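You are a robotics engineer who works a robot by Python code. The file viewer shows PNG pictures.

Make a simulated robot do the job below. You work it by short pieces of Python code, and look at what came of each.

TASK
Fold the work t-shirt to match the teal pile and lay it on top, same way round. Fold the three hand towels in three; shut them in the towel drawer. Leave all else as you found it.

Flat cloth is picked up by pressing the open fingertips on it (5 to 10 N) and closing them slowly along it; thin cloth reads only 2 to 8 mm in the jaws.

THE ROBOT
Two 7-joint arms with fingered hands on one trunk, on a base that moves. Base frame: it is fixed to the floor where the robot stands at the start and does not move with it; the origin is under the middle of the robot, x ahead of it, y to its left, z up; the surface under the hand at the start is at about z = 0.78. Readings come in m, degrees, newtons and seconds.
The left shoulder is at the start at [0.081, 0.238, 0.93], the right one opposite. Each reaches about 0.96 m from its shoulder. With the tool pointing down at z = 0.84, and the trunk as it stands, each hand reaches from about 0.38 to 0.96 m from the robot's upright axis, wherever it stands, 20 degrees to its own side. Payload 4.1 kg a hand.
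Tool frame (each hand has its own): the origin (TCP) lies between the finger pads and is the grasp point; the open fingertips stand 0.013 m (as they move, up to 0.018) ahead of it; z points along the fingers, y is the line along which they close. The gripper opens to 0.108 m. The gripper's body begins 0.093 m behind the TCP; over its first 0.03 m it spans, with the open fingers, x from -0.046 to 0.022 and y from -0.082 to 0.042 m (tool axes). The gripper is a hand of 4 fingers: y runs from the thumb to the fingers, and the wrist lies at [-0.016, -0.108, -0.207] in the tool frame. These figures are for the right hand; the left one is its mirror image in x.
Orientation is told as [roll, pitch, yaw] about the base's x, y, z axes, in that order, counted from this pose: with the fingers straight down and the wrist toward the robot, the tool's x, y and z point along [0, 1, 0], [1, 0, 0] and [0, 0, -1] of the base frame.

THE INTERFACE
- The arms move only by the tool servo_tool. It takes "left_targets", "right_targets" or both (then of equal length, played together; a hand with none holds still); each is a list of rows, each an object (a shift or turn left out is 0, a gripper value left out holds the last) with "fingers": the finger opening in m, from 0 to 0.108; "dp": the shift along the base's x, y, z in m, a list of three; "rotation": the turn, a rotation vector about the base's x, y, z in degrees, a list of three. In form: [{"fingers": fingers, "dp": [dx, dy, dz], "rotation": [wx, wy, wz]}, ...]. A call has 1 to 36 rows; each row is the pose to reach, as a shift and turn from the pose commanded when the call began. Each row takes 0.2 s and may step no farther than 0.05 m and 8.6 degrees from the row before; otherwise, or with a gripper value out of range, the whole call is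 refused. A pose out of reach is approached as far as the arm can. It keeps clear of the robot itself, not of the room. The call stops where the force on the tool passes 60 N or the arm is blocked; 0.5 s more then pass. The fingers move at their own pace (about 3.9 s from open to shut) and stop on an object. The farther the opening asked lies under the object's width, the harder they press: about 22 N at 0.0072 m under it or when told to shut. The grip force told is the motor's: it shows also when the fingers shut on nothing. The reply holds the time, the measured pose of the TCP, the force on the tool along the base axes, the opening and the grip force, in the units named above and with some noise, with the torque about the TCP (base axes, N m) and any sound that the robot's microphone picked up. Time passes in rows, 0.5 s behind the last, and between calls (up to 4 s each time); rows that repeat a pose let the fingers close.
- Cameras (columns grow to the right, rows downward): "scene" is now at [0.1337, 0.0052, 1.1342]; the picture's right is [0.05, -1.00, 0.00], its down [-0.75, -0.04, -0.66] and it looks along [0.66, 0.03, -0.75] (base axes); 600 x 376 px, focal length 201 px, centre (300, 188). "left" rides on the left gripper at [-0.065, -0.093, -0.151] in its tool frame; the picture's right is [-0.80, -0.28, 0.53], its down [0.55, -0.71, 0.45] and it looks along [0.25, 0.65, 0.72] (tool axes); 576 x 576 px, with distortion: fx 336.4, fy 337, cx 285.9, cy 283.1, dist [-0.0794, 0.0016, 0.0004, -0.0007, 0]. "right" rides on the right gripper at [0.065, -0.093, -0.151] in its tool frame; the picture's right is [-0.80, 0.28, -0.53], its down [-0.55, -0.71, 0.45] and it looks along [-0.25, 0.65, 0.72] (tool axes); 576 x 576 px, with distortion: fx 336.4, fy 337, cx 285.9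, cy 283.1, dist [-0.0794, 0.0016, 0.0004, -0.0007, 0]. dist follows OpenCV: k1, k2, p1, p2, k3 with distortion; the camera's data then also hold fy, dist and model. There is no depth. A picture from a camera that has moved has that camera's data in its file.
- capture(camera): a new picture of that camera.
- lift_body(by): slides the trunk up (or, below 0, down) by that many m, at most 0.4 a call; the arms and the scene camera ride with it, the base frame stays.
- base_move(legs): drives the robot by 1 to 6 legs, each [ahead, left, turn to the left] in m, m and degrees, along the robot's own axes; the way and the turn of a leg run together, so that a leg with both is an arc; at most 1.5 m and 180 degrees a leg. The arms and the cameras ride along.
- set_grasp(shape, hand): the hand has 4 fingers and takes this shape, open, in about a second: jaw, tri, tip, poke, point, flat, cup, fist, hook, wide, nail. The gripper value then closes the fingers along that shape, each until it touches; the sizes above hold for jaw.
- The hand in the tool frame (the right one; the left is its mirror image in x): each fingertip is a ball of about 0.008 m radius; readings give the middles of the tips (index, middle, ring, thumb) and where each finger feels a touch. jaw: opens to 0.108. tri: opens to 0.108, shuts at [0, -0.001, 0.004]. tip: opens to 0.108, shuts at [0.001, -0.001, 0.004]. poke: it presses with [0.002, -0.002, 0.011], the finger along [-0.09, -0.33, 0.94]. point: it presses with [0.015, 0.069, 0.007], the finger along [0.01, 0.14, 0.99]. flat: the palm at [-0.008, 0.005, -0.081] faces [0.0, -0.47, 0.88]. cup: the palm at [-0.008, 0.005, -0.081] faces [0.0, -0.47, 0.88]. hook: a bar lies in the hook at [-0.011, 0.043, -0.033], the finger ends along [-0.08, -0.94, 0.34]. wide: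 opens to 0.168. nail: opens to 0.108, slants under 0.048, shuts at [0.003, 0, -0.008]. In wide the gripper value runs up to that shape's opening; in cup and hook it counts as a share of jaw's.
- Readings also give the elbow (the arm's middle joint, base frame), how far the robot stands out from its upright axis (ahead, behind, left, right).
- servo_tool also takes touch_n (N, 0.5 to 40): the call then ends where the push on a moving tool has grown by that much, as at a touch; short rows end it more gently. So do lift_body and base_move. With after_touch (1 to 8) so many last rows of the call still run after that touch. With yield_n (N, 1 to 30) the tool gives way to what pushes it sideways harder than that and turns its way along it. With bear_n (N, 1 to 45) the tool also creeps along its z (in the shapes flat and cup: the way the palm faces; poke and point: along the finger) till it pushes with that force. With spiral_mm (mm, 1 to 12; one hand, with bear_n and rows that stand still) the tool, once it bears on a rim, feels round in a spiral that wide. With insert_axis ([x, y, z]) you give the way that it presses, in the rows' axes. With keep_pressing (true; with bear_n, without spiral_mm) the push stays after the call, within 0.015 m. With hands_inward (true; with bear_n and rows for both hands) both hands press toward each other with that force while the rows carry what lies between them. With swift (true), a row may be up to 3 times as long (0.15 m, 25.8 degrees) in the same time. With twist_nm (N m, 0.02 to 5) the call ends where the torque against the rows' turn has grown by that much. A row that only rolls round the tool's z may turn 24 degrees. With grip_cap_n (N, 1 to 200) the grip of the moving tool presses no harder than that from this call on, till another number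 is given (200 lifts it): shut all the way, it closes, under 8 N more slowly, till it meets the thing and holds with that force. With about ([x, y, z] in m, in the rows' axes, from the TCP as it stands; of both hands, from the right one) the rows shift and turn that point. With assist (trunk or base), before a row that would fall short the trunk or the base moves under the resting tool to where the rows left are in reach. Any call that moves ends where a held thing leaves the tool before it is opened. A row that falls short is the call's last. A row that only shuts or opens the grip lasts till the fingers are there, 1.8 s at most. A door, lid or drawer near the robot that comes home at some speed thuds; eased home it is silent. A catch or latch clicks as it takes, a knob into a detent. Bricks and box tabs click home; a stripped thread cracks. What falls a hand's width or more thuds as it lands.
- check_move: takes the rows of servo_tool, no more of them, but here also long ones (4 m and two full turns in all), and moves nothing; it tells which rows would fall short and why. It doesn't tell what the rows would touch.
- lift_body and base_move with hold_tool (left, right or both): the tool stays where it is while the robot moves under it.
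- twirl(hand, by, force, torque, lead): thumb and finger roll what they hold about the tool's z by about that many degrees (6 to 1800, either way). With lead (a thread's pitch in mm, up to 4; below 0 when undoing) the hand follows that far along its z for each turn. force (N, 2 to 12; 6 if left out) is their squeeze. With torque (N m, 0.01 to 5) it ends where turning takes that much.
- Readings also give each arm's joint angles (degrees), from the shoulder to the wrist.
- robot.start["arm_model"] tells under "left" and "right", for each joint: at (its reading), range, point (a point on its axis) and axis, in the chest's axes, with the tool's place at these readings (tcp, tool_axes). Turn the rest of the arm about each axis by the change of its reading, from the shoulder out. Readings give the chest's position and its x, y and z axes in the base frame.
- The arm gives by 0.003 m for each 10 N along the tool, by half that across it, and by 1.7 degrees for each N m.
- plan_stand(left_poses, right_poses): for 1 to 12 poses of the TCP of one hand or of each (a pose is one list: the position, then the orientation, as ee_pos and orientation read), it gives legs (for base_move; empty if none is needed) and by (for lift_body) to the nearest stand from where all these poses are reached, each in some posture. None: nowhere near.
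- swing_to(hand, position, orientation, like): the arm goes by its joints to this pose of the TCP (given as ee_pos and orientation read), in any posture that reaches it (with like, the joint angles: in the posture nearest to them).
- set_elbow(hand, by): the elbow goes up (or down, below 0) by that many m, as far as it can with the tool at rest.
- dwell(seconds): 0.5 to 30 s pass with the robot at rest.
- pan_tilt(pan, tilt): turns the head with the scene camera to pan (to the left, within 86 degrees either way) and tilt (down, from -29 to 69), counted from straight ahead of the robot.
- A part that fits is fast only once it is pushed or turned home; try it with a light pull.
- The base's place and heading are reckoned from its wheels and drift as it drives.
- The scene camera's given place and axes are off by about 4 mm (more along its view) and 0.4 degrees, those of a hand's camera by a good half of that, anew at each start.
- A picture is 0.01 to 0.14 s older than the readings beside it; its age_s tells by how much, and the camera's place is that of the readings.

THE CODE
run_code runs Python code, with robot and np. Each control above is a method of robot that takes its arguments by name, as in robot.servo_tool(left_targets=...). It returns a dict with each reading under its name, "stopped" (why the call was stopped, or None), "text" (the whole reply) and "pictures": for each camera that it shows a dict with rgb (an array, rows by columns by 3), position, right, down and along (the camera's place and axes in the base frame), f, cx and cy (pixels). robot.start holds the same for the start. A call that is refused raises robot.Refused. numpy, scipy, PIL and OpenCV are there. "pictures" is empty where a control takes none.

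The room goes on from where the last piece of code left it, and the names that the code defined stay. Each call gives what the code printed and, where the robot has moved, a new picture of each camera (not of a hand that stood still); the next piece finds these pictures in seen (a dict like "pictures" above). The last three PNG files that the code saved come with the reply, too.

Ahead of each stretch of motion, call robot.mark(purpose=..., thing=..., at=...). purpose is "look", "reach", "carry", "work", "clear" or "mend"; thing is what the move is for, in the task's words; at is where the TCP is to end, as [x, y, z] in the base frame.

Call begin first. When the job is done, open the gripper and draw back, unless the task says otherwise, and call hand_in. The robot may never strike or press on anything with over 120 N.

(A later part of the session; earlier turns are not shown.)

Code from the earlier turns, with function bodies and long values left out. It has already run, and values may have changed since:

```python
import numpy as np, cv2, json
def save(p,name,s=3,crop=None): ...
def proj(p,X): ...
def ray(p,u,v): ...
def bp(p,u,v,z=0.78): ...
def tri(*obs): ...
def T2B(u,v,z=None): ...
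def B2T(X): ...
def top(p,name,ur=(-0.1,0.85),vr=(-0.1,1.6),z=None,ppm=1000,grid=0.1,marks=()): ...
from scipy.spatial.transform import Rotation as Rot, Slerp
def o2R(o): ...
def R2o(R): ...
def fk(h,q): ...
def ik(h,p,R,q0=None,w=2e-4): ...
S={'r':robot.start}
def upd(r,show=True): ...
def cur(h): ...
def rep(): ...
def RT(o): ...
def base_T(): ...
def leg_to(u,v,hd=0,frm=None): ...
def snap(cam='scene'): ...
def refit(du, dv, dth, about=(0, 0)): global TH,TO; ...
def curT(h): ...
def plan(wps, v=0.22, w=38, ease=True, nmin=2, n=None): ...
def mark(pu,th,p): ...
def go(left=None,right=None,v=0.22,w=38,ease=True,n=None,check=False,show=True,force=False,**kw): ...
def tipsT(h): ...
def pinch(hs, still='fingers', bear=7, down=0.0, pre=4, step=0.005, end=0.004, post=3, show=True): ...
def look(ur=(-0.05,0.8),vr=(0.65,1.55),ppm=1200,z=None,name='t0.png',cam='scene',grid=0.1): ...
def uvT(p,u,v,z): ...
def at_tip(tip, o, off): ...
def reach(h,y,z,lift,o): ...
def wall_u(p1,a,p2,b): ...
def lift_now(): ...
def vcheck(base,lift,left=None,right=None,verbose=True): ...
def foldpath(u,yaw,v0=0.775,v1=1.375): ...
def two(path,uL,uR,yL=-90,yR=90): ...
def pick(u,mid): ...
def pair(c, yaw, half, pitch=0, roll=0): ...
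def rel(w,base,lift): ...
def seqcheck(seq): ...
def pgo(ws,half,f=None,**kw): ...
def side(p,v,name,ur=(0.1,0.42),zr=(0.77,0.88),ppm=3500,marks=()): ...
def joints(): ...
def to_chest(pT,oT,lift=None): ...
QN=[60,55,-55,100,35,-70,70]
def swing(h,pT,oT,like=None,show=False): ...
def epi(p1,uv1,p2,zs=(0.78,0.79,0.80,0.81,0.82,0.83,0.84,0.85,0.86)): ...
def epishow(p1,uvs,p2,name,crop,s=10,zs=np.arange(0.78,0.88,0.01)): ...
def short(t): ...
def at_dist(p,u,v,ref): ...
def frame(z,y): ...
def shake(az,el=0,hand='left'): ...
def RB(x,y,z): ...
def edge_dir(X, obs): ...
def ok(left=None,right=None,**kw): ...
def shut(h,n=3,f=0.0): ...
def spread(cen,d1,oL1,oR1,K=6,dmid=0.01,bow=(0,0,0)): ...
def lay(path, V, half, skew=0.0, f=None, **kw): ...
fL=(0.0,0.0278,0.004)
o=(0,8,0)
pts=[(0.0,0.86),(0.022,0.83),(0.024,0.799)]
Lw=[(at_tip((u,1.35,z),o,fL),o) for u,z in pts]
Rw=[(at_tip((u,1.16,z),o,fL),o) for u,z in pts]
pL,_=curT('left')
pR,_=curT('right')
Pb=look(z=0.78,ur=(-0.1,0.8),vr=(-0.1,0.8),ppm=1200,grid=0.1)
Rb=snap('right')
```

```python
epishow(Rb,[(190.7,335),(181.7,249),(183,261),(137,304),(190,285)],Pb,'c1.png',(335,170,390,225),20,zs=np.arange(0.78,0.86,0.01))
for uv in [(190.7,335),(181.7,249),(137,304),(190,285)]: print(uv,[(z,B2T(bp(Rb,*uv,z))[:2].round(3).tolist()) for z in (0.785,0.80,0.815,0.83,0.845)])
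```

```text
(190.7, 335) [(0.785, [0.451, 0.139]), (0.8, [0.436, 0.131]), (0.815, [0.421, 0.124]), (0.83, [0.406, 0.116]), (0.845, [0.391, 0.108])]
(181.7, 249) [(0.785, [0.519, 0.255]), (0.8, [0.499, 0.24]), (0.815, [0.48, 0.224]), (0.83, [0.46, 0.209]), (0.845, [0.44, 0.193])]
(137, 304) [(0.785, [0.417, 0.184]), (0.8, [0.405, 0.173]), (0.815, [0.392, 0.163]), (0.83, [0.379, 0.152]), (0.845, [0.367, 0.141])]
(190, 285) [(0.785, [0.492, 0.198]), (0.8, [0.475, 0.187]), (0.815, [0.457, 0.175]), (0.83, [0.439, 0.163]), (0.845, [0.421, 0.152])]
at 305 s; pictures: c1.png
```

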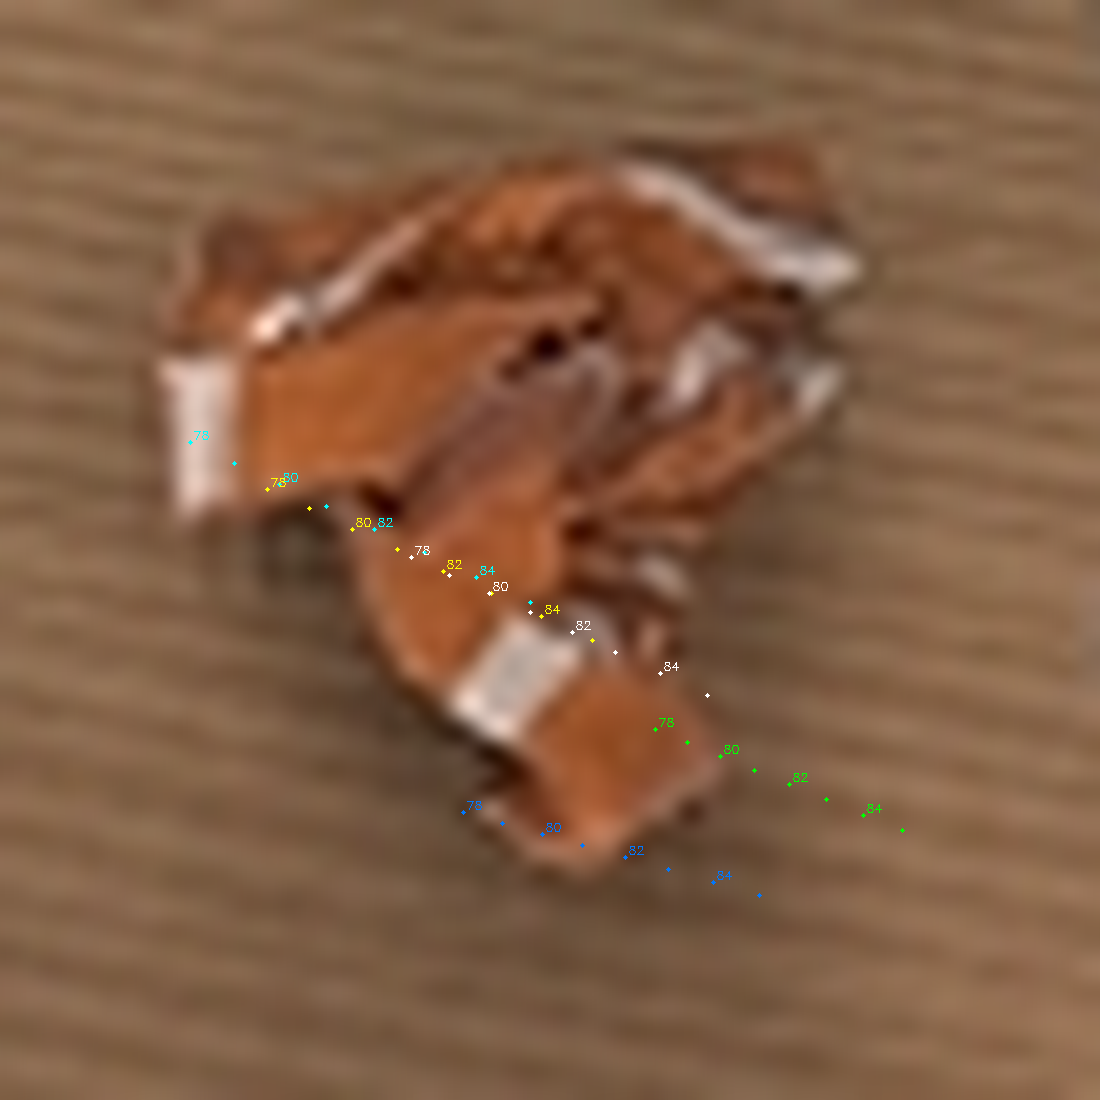

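```python
Lb=snap('left')
for base in [(-0.19,0.36,5),(-0.19,0.33,12),(-0.22,0.33,12)]:
  print(base,[(lift,'short' not in vcheck(base,lift,None,[((0.55,0.1,0.93),(0,-10,20)),((0.645,0.115,0.794),(0,-1,12))],verbose=False)) for lift in (0.47,0.42,0.36,0.3,0.24)])
print(lift_now())
```

```text
(-0.19, 0.36, 5) [(0.47, False), (0.42, True), (0.36, True), (0.3, True), (0.24, True)]
(-0.19, 0.33, 12) [(0.47, True), (0.42, True), (0.36, True), (0.3, True), (0.24, True)]
(-0.22, 0.33, 12) [(0.47, False), (0.42, True), (0.36, True), (0.3, True), (0.24, True)]
0.47430000000000005
at 305 s; pictures: scene
```

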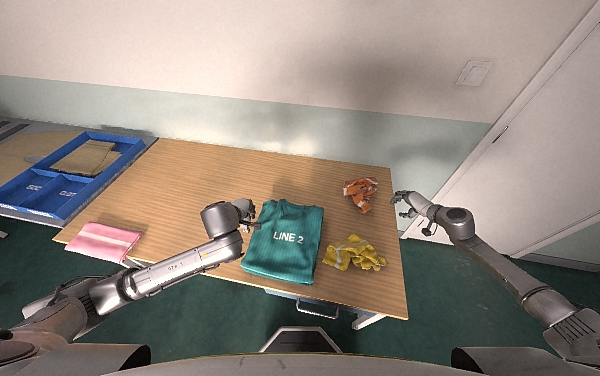

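```python
mark('reach','hand towel (orange)',(0.645,0.115,0.80))
upd(robot.base_move(legs=[leg_to(-0.178,0.33,12)]),False);print(base_T())
go(None,[((0.60,0.06,0.895),(0,-10,22),0.035),((0.655,0.075,0.87),(0,-2,14),0.035)],v=0.15);joints()
Pb=snap();Rb=snap('right')
top(Rb,'t0.png',ur=(0.53,0.75),vr=(0.02,0.28),ppm=3500,grid=0.05,z=0.783,marks=tipsT('right'));top(Pb,'t1.png',ur=(0.4,0.78),vr=(-0.02,0.32),ppm=2500,grid=0.05,z=0.783)
```

```text
[-0.1784  0.3327 11.75  ]
t=309.1 stop=None
  l T[0.274  0.6168 0.9688] o[ 0.2  0.  12.3] F[-0.6, 1.6, 0.3] op 0.0391 g 0.0
  r T[0.6546 0.0753 0.8699] o[ 0.1 -2.  14. ] F[0.7, 0.3, -0.1] op 0.0357 g 0.1
  right joints allow a turn about the tool's z of: [0.0, 0.0]
left [17.2, 42.7, -54.0, 127.1, 3.8, -83.3, 68.3] elbow [-0.0816  0.8387  1.123 ]
right [48.0, 45.7, -71.8, 35.1, -76.3, 19.7, 162.9] elbow [ 0.2602 -0.0368  1.237 ]
at 309 s; pictures: scene, right, left, t0.png, t1.png
```

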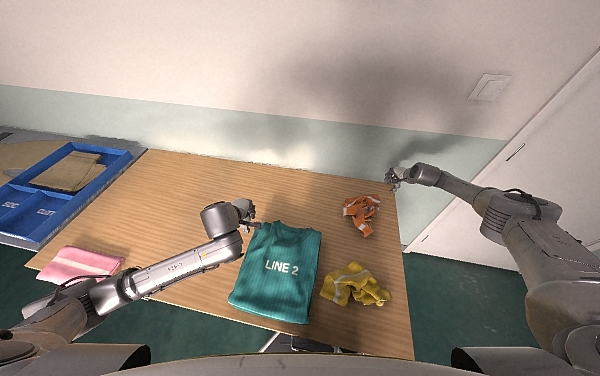

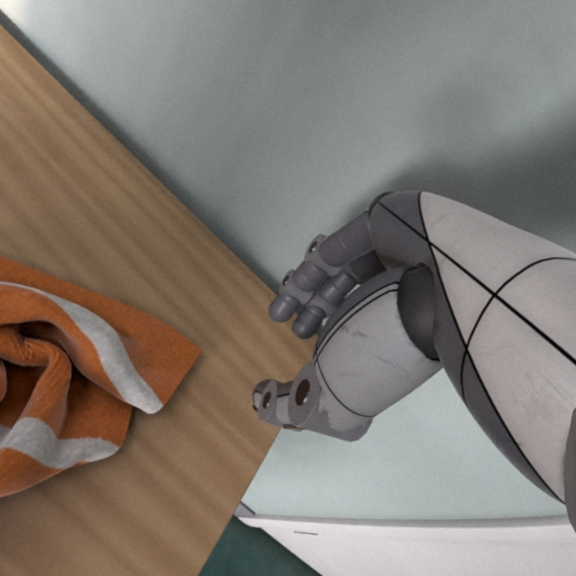

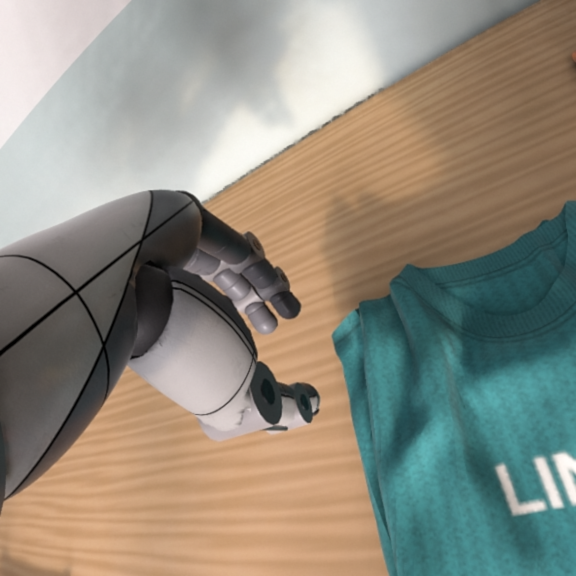

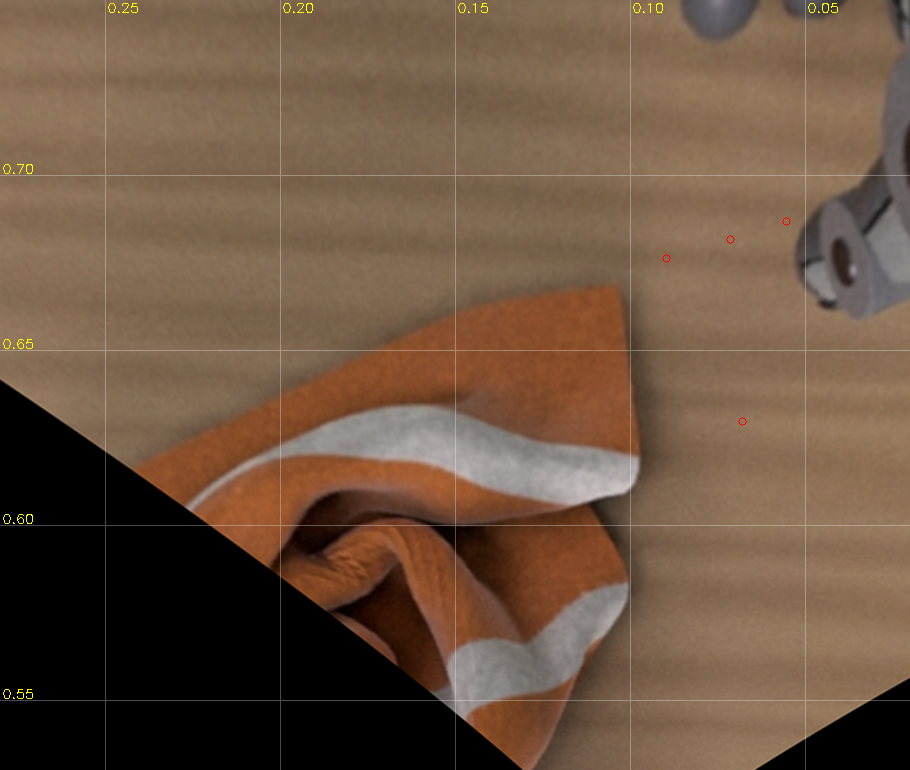

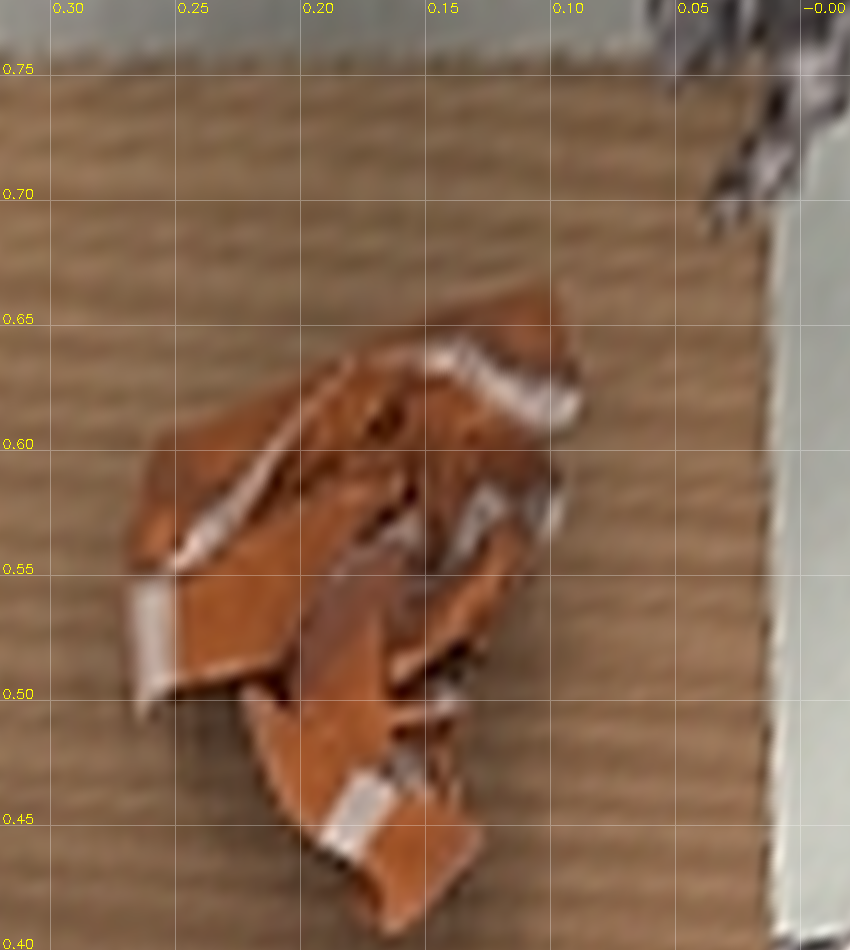

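```python
import inspect
print(base_T(), lift_now(), curT('left'), curT('right'))
```

```text
[-0.1786  0.3327 11.75  ] 0.4738000000000001 (array([0.274 , 0.6168, 0.9688]), array([ 0.2 ,  0.  , 12.25])) (array([0.6546, 0.0753, 0.8699]), array([ 0.1 , -2.  , 13.95]))
at 309 s; pictures: none, as the robot has not moved
```

```python
ps=look(ur=(-0.05,0.8),vr=(-0.05,0.7),ppm=1200)
pr=snap('right');save(pr,'r.png',1.6)
top(pr,'t1.png',ur=(0.5,0.78),vr=(0.0,0.3),ppm=3000,grid=0.02,z=0.785)
print(joints())
```

```text
left [17.2, 42.7, -54.0, 127.1, 3.8, -83.3, 68.3] elbow [-0.0816  0.8387  1.123 ]
right [48.0, 45.7, -71.8, 35.1, -76.3, 19.7, 162.9] elbow [ 0.2602 -0.0368  1.237 ]
None
at 309 s; pictures: t0.png, r.png, t1.png
```

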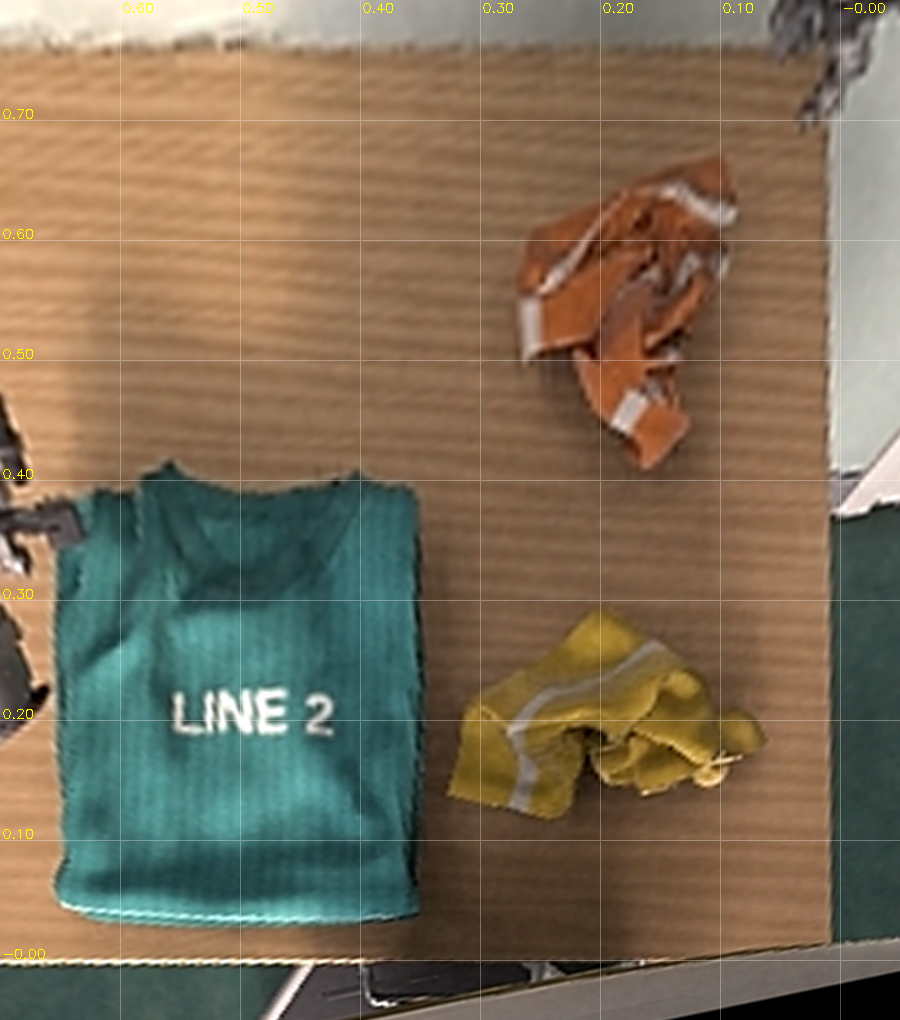

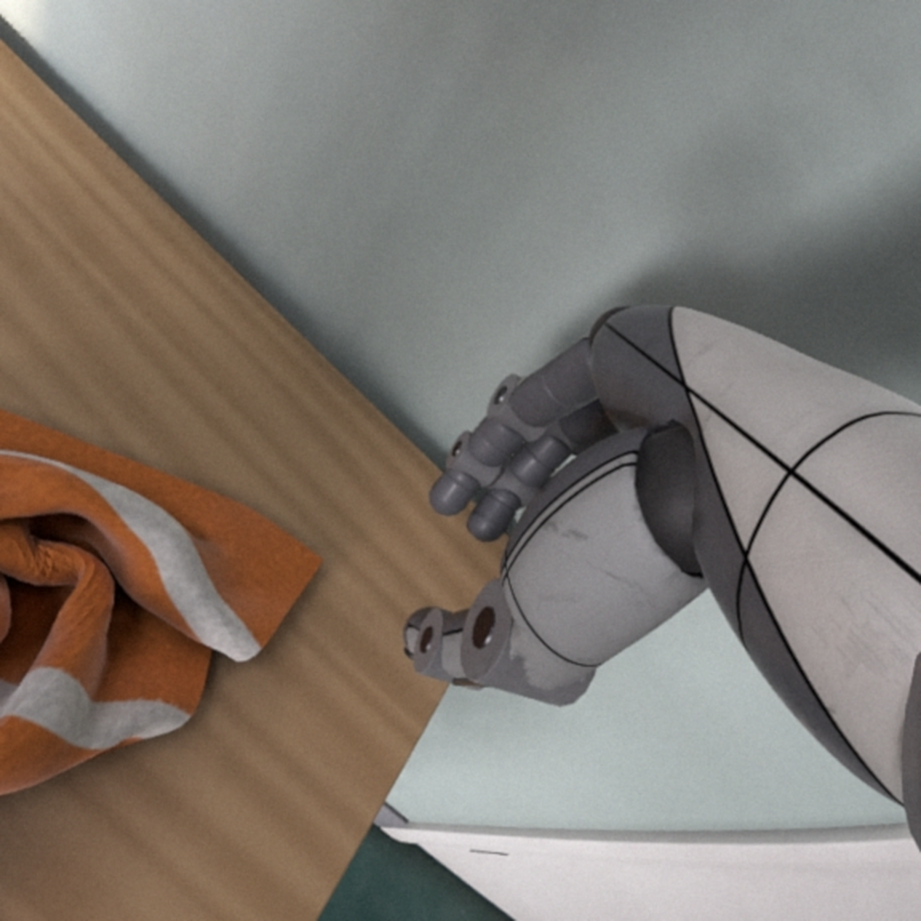

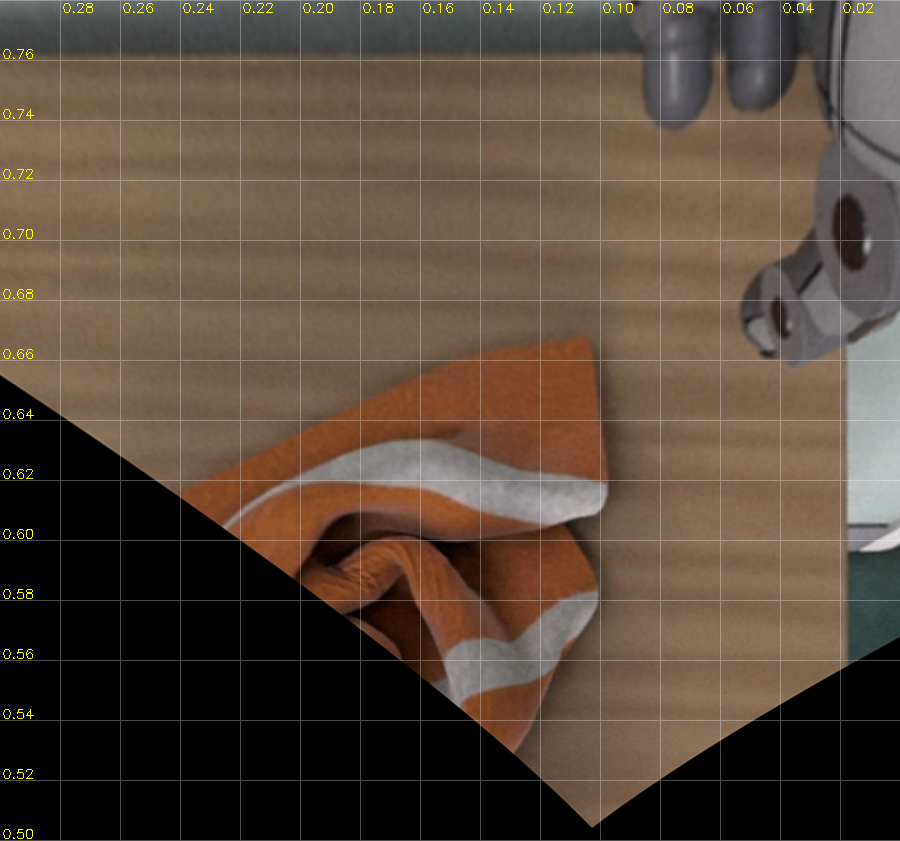

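```python
o=(0,-1,8)
go(right=[((0.642,0.118,0.835),o,0.032),((0.641,0.122,0.797),o,0.032)],check=True)
go(right=[((0.641,0.122,0.797),o,0.032),((0.62,0.122,0.90),o),((0.56,0.15,1.05),(0,-15,-10)),((0.48,0.2,1.25),(0,-15,-40)),(RB(0.63,-0.06,1.39),(0,-15,-76))],check=True)
print(robot.start['arm_model']['right'])
print(QN)
print(tipsT('right'))
```

```text
5 every row is in reach
23 every row is in reach
{'at': [81.48, 49.51, -52.96, 113.53, 62.42, -97.61, 74.29], 'range': [[-66.0, 170.0], [-23.0, 147.0], [-147.0, 147.0], [2.0, 144.0], [-164.0, 164.0], [-115.0, 115.0], [-172.0, 172.0]], 'point': [[0.0664, -0.1666, 0.0004], [0.0879, -0.2347, 0.0181], [0.1839, -0.2976, 0.0228], [0.4239, -0.4192, 0.0437], [0.4686, -0.3242, 0.0773], [0.5486, -0.1279, 0.1759], [0.582, -0.1279, 0.1322]], 'axis': [[-0.0011, -0.9556, 0.2946], [-0.1445, -0.2913, -0.9457], [0.8356, -0.5479, 0.0411], [-0.204, -0.2398, 0.9492], [0.1341, 0.9536, 0.2697], [0.7651, -0.2726, 0.5833], [0.6065, 0.0008, -0.7951]], 'slides': [False, False, False, False, False, False, False], 'tcp': [0.6581, -0.1115, -0.0304], 'tool_axes': [[0.0011, 1.0, 0.0018], [1.0, -0.0011, 0.0059], [0.0059, 0.0018, -1.0]]}
[60, 55, -55, 100, 35, -70, 70]
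[[0.6763 0.0896 0.8676]
 [0.6814 0.0714 0.866 ]
 [0.6867 0.0554 0.8712]
 [0.6297 0.0678 0.8658]]
at 309 s; pictures: scene
```

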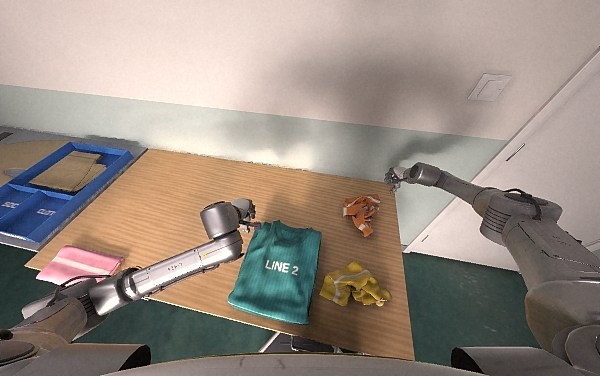

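```python
o=(0,-1,8)
mark('reach','orange hand towel',(0.637,0.124,0.799))
go(right=[((0.640,0.118,0.835),o,0.035),((0.637,0.124,0.799),o,0.035)],v=0.12)
print(tipsT('right'));joints()
pr=snap('right');top(pr,'t1.png',ur=(0.5,0.78),vr=(0.0,0.3),ppm=3000,grid=0.02,z=0.785,marks=[t for t in tipsT('right')])
```

```text
t=310.9 stop=None
  l T[0.2733 0.6174 0.9689] o[ 0.2  0.  12.3] F[-2.0, 1.7, 0.5] op 0.0391 g 0.0
  r T[0.6368 0.1236 0.8002] o[-0.2 -0.8  8.2] F[-0.5, 1.2, 4.9] op 0.0357 g 0.0
  right joints allow a turn about the tool's z of: [0.0, 0.0]
[[0.6598 0.1355 0.7973]
 [0.6631 0.1169 0.7958]
 [0.6668 0.1005 0.8011]
 [0.6127 0.1174 0.7964]]
left [17.1, 42.7, -54.0, 127.0, 3.7, -83.2, 68.3] elbow [-0.0816  0.8387  1.124 ]
right [55.6, 35.8, -117.6, 30.8, -27.0, 3.6, 157.5] elbow [0.2805 0.0287 1.227 ]
at 311 s; pictures: scene, right, t1.png
```

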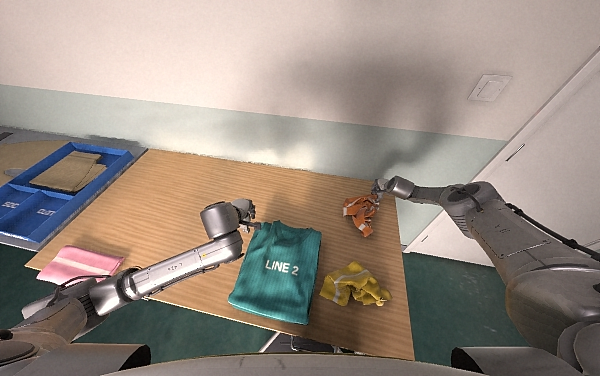

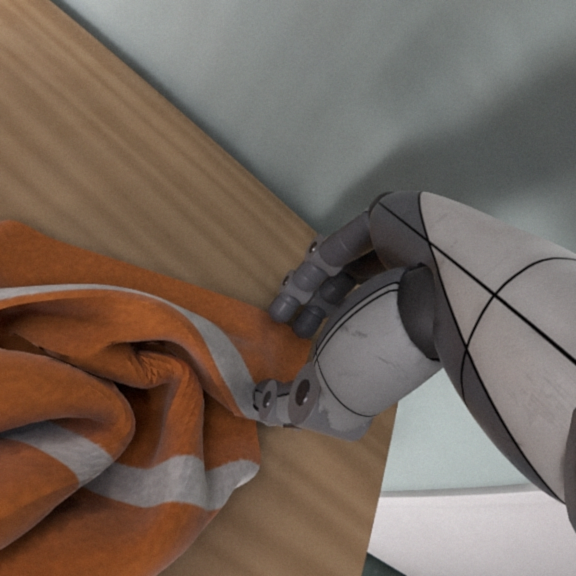

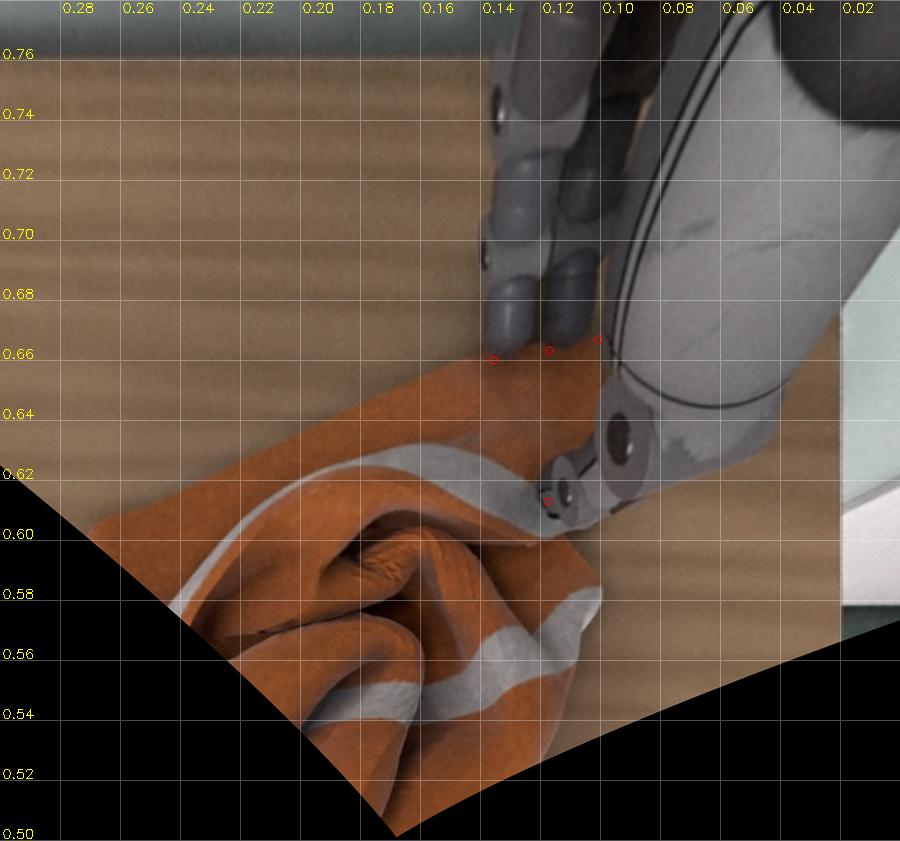

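```python
for pt in (3,5,6):
    print(pt); go(right=[((0.636,0.124,0.798),(0,pt,8),0.035),((0.621,0.122,0.797),(0,pt,8),0.035)],check=True)
q,e=ik('right',*to_chest((0.636,0.124,0.798),(0,6,8)),QN);print(q.round(),e)
print(S['r']['text'])
```

```text
3
3 every row is in reach
5
4 every row is in reach
6
4 every row is in reach
[ 45.  29. -60.  37.  50. -31.  30.] 6.439671333339353e-06
clock: 310.9
left_ee_pos: [0.691, 0.4376, 0.9689]
left_orientation: [0.2, 0.0, 37.0]
left_ft_force: [-2.0, 1.7, 0.5]
left_moment: [-0.26, -0.24, -0.13]
left_opening: 0.0391
left_grip_force: 0.0
left_shape: jaw
left_fingertips: [[-0.0079, 0.0273, 0.0039], [0.0103, 0.0282, 0.0048], [0.0268, 0.0272, -0.0006], [0.0026, -0.0275, 0.0029]]
left_joint angles: [17.1, 42.7, -54.0, 127.0, 3.7, -83.2, 68.3]
left_elbow: [0.276, 0.49, 1.124]
right_ee_pos: [1.2279, 0.1413, 0.8002]
right_orientation: [-0.2, -0.8, 32.9]
right_ft_force: [-0.5, 1.2, 4.9]
right_moment: [-0.29, 0.23, 0.08]
right_opening: 0.0357
right_grip_force: 0.0
right_shape: jaw
right_fingertips: [[0.0086, 0.0244, 0.0032], [-0.0103, 0.025, 0.0048], [-0.0271, 0.0264, -0.0004], [-0.0027, -0.0248, 0.0035]]
right_joint angles: [55.6, 35.8, -117.6, 30.8, -27.0, 3.6, 157.5]
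right_elbow: [0.944, -0.094, 1.227]
right joints allow a turn about the tool's z of: [0.0, 0.0]
trunk travel left (down, up): [-0.908, 0.032]
robot x, y, heading: [0.3998, -0.0102, 36.5]
stands out: [0.82, 0.29, 0.55, 0.5]
chest position: [0.4019, -0.006, 1.4013]
chest axes: [[0.8026, 0.5966, -0.0031], [-0.5966, 0.8026, -0.0002], [0.0024, 0.0021, 1.0]]
head pan, tilt: [0.0, 49.9]
at 311 s; pictures: scene
```

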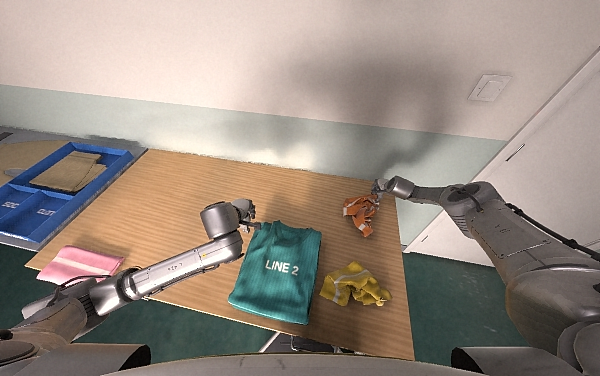

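```python
mark('work','orange hand towel',(0.636,0.124,0.796))
go(right=[((0.636,0.124,0.7975),(0,3,8),0.035)],n=2,show=False)
r=robot.servo_tool(right_targets=[{'dp':[0,0,0]}]*4,bear_n=7);upd(r)
print([l for l in r['text'].split('\n') if 'touch' in l or 'feel' in l]);print(tipsT('right'))
```

```text
t=313.1 stop=None
  l T[0.2737 0.6173 0.9687] o[ 0.2  0.  12.3] F[-2.1, 1.7, 0.5] op 0.0391 g 0.1
  r T[0.6377 0.1238 0.7979] o[0.  3.  7.9] F[2.0, 1.0, 5.6] op 0.0365 g 0.0
  right joints allow a turn about the tool's z of: [0.0, 0.0]
[]
[[0.6605 0.1357 0.7934]
 [0.6636 0.117  0.7918]
 [0.6676 0.1006 0.7969]
 [0.613  0.1186 0.7961]]
at 313 s; pictures: scene, right
```

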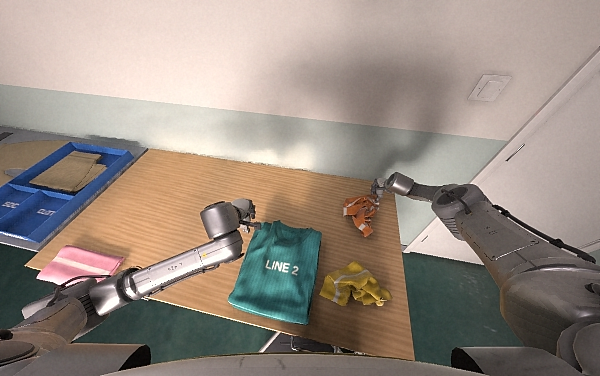

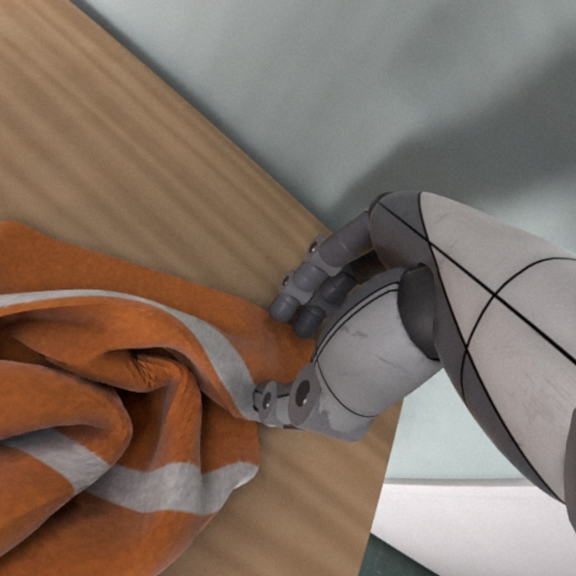

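```python
go(right=[((0.6355,0.124,0.796),(0,6,8),0.035)],n=2,show=False)
print(tipsT('right'))
pinch(['right'],still='thumb',pre=3,bear=9)
print(tipsT('right'));print([l for l in S['r']['text'].split('\n') if 'touch' in l or 'feel' in l])
```

```text
[[0.66   0.136  0.7917]
 [0.663  0.1174 0.79  ]
 [0.6671 0.101  0.7951]
 [0.6126 0.1192 0.7965]]
t=317.2 stop=None
  l T[0.2734 0.6174 0.9689] o[ 0.2  0.  12.3] F[-1.7, -0.2, 0.6] op 0.0391 g 0.0
  r T[0.6211 0.1234 0.7966] o[0.  5.2 7.8] F[2.9, 1.9, 9.3] op 0.0086 g 21.2
  right joints allow a turn about the tool's z of: [0.0, 0.0]
[[0.6312 0.133  0.7912]
 [0.6337 0.1155 0.7916]
 [0.6328 0.0981 0.7955]
 [0.6159 0.1246 0.7972]]
[]
at 317 s; pictures: scene, right
```

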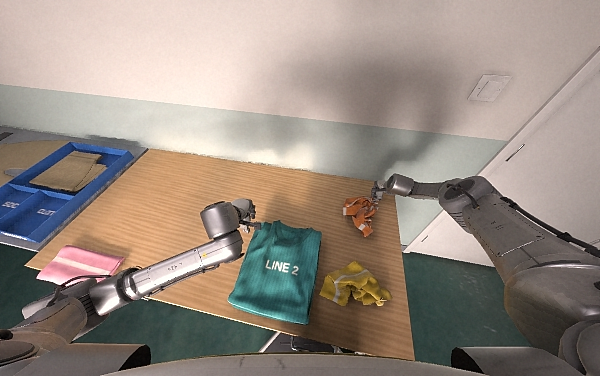

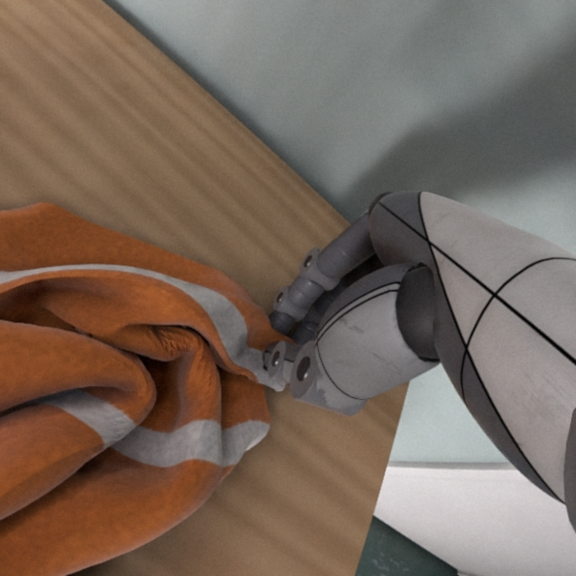

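```python
joints()
hd=base_T()[2]
Rw=[((0.618,0.124,0.86),(0,2,8)),((0.59,0.15,1.03),(0,-12,-8)),((0.53,0.2,1.25),(0,-15,-40)),((0.49,0.25,1.37),(0,-15,-62)),(RB(0.63,-0.06,1.40),(0,-15,-88+hd))]
pl,ol=curT('left')
Lw=[(tuple(pl+np.array([0,0,0.02])),tuple(ol)),(RB(0.47,0.10,1.15),shake(-20+hd,-12),0.045)]
print(RB(0.63,-0.06,1.40),RB(0.47,0.10,1.15))
go(Lw,Rw,v=0.2,check=True)
```

```text
left [17.2, 42.7, -54.0, 126.9, 3.8, -83.2, 68.3] elbow [-0.0816  0.8387  1.124 ]
right [57.7, 35.0, -123.3, 29.6, -28.0, 10.4, 164.1] elbow [0.2861 0.0361 1.234 ]
(np.float64(0.4503854539099206), np.float64(0.4022163100836766), 1.4) (np.float64(0.26115549812995875), np.float64(0.5262809054987816), 1.15)
Traceback (most recent call last):
  File "code104", line 7, in <module>
    go(Lw,Rw,v=0.2,check=True)
    ~~^^^^^^^^^^^^^^^^^^^^^^^^
  File "code10", line 3, in go
    out,F=plan(wps,v,w,ease,n=n)
          ~~~~^^^^^^^^^^^^^^^^^^
  File "code9", line 17, in plan
    seg=np.maximum(seg,np.maximum(np.linalg.norm(np.diff(P,axis=0),axis=1)/v,np.linalg.norm(np.diff(W,axis=0),axis=1)/w))
ValueError: operands could not be broadcast together with shapes (2,) (5,)
at 317 s; pictures: none, as the robot has not moved
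```

```python
def interp_wps(h,end,n,hold=0):
    p0,o0=curT(h);out=[]
    for i in range(1,n+1):
        s_=max(0,(i-hold)/(n-hold))
        o=tuple(R2o(Slerp([0,1],Rot.from_matrix([o2R(o0),o2R(end[1])]))(s_).as_matrix()))
        out.append((tuple(p0+(np.array(end[0])-p0)*s_),o)+((end[2],) if len(end)>2 and s_>0 else ()))
    return out
Lw=interp_wps('left',(RB(0.47,0.10,1.15),shake(-20+hd,-12),0.045),5,1)
go(Lw,Rw,v=0.2,check=True)
```

```text
22 every row is in reach
at 317 s; pictures: scene
```

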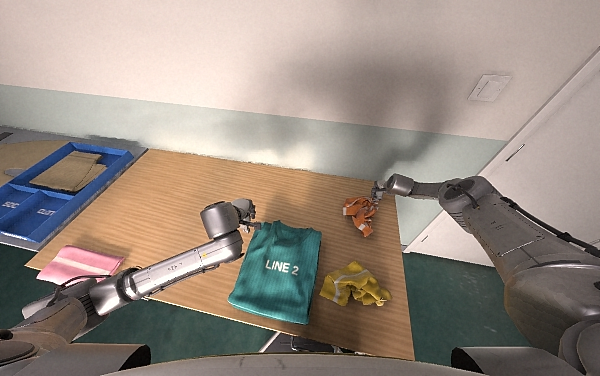

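```python
mark('carry','orange hand towel',Rw[-1][0])
go(Lw,Rw,v=0.2);joints()
ps=snap('scene');save(ps,'s.png',2.2,crop=(200,0,520,330)) 
```

```text
t=323.1 stop=None
  l T[0.2612 0.5258 1.1501] o[-77.7  -0.   81.6] F[-4.9, 1.2, -1.0] op 0.0439 g 0.0
  r T[0.4477 0.3999 1.3953] o[ -0.2 -14.5 -76. ] F[0.6, 0.8, -2.0] op 0.0029 g 22.5
  left joints allow a turn about the tool's z of: [260.0, -40.0]
  right joints allow a turn about the tool's z of: [30.0, -240.0]
left [-6.8, 10.3, -53.0, 125.5, -71.5, -75.5, 145.3] elbow [-0.1969  0.6199  1.021 ]
right [136.0, 18.0, -122.7, 81.9, 123.8, -103.8, 147.9] elbow [0.2036 0.2822 1.683 ]
at 323 s; pictures: scene, right, left, s.png
```

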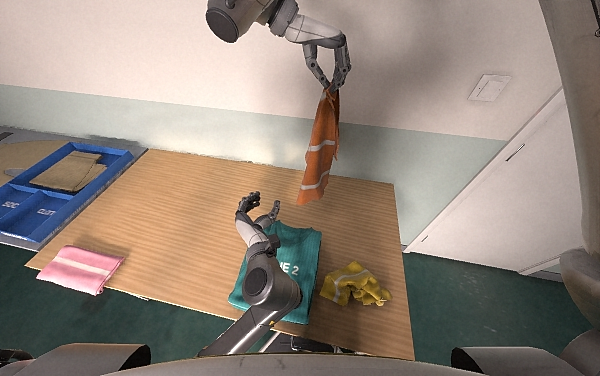

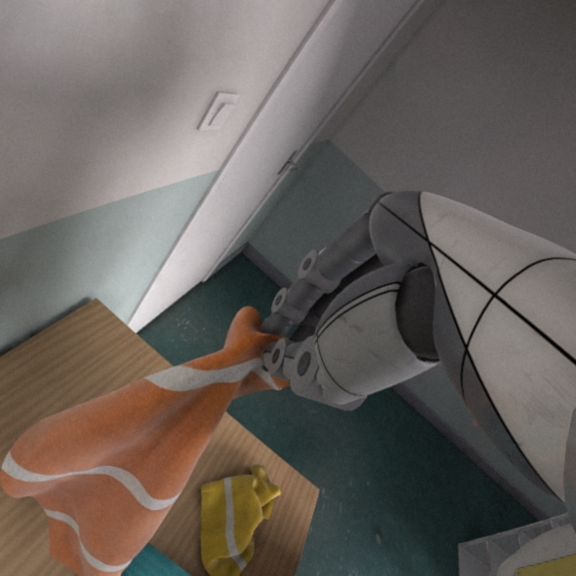

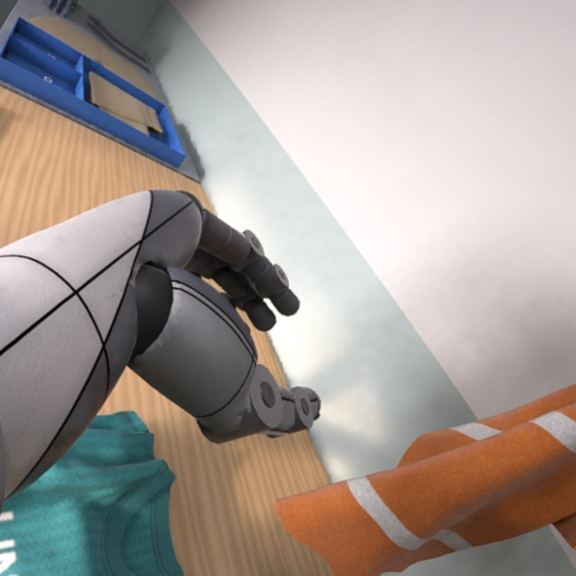

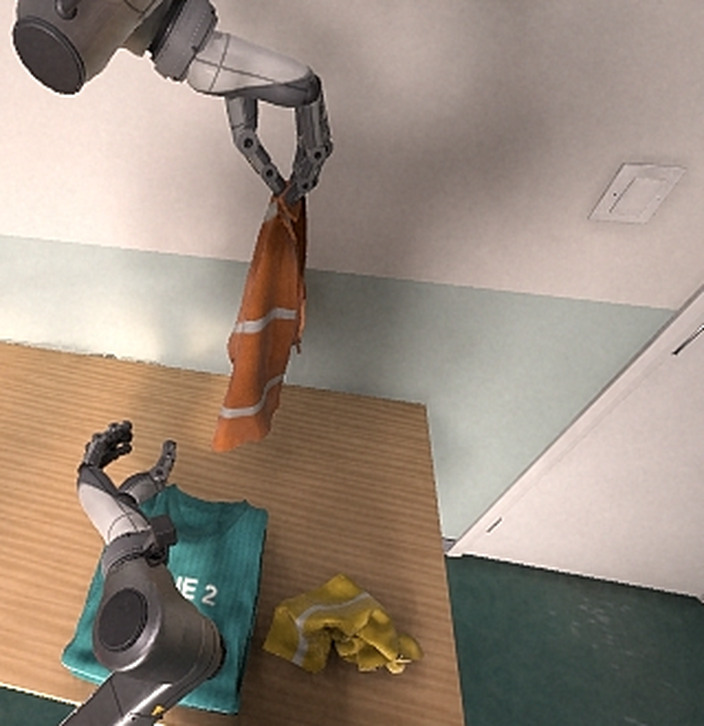

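```python
mark('carry','orange hand towel',(0.21,0.81,1.40))
l1=leg_to(-0.42,0.87,0);print(l1)
upd(robot.base_move(legs=[l1]));print(base_T(),lift_now())
```

```text
[-0.18542445367633378, 0.5602001970591542, -11.75]
t=327.1 stop=None
  l T[0.0515 0.9615 1.15  ] o[-77.7   0.   69.4] F[-2.4, 1.3, -0.1] op 0.0439 g 0.0
  r T[0.2074 0.799  1.3953] o[ -0.2 -14.5 -88.2] F[1.5, 0.2, -2.3] op 0.0027 g 22.2
[-0.4158  0.8643 -0.25  ] 0.47420000000000007
at 327 s; pictures: scene, right, left
```

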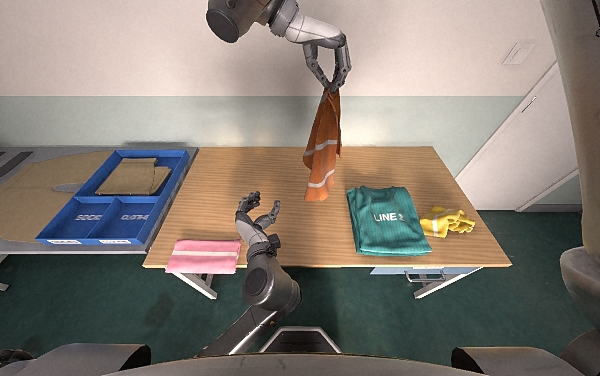

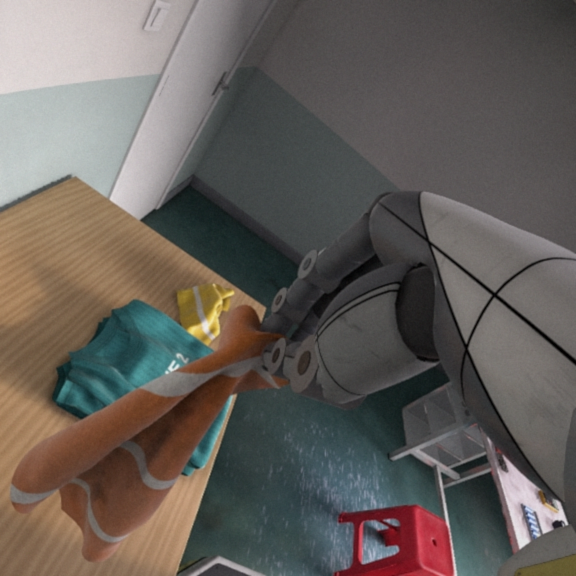

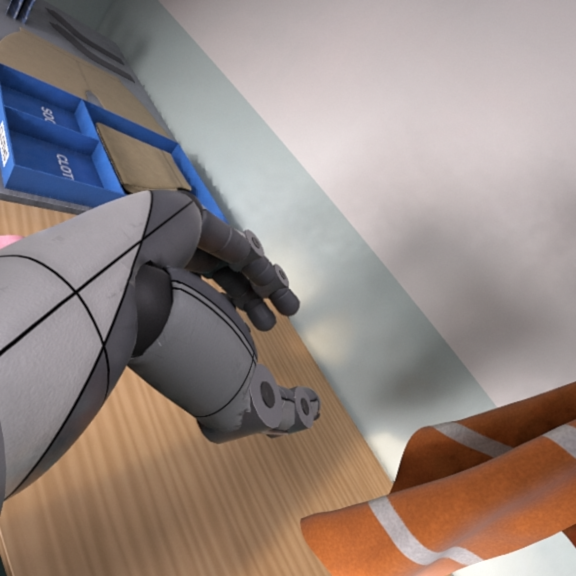

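```python
ps=snap('scene');pl=snap('left');pr=snap('right')
save(ps,'s.png',6,crop=(280,70,370,215));save(pl,'l.png',3,crop=(276,340,576,576));save(pr,'r.png',3,crop=(0,280,310,576))
```

```text
at 331 s; pictures: s.png, l.png, r.png
```

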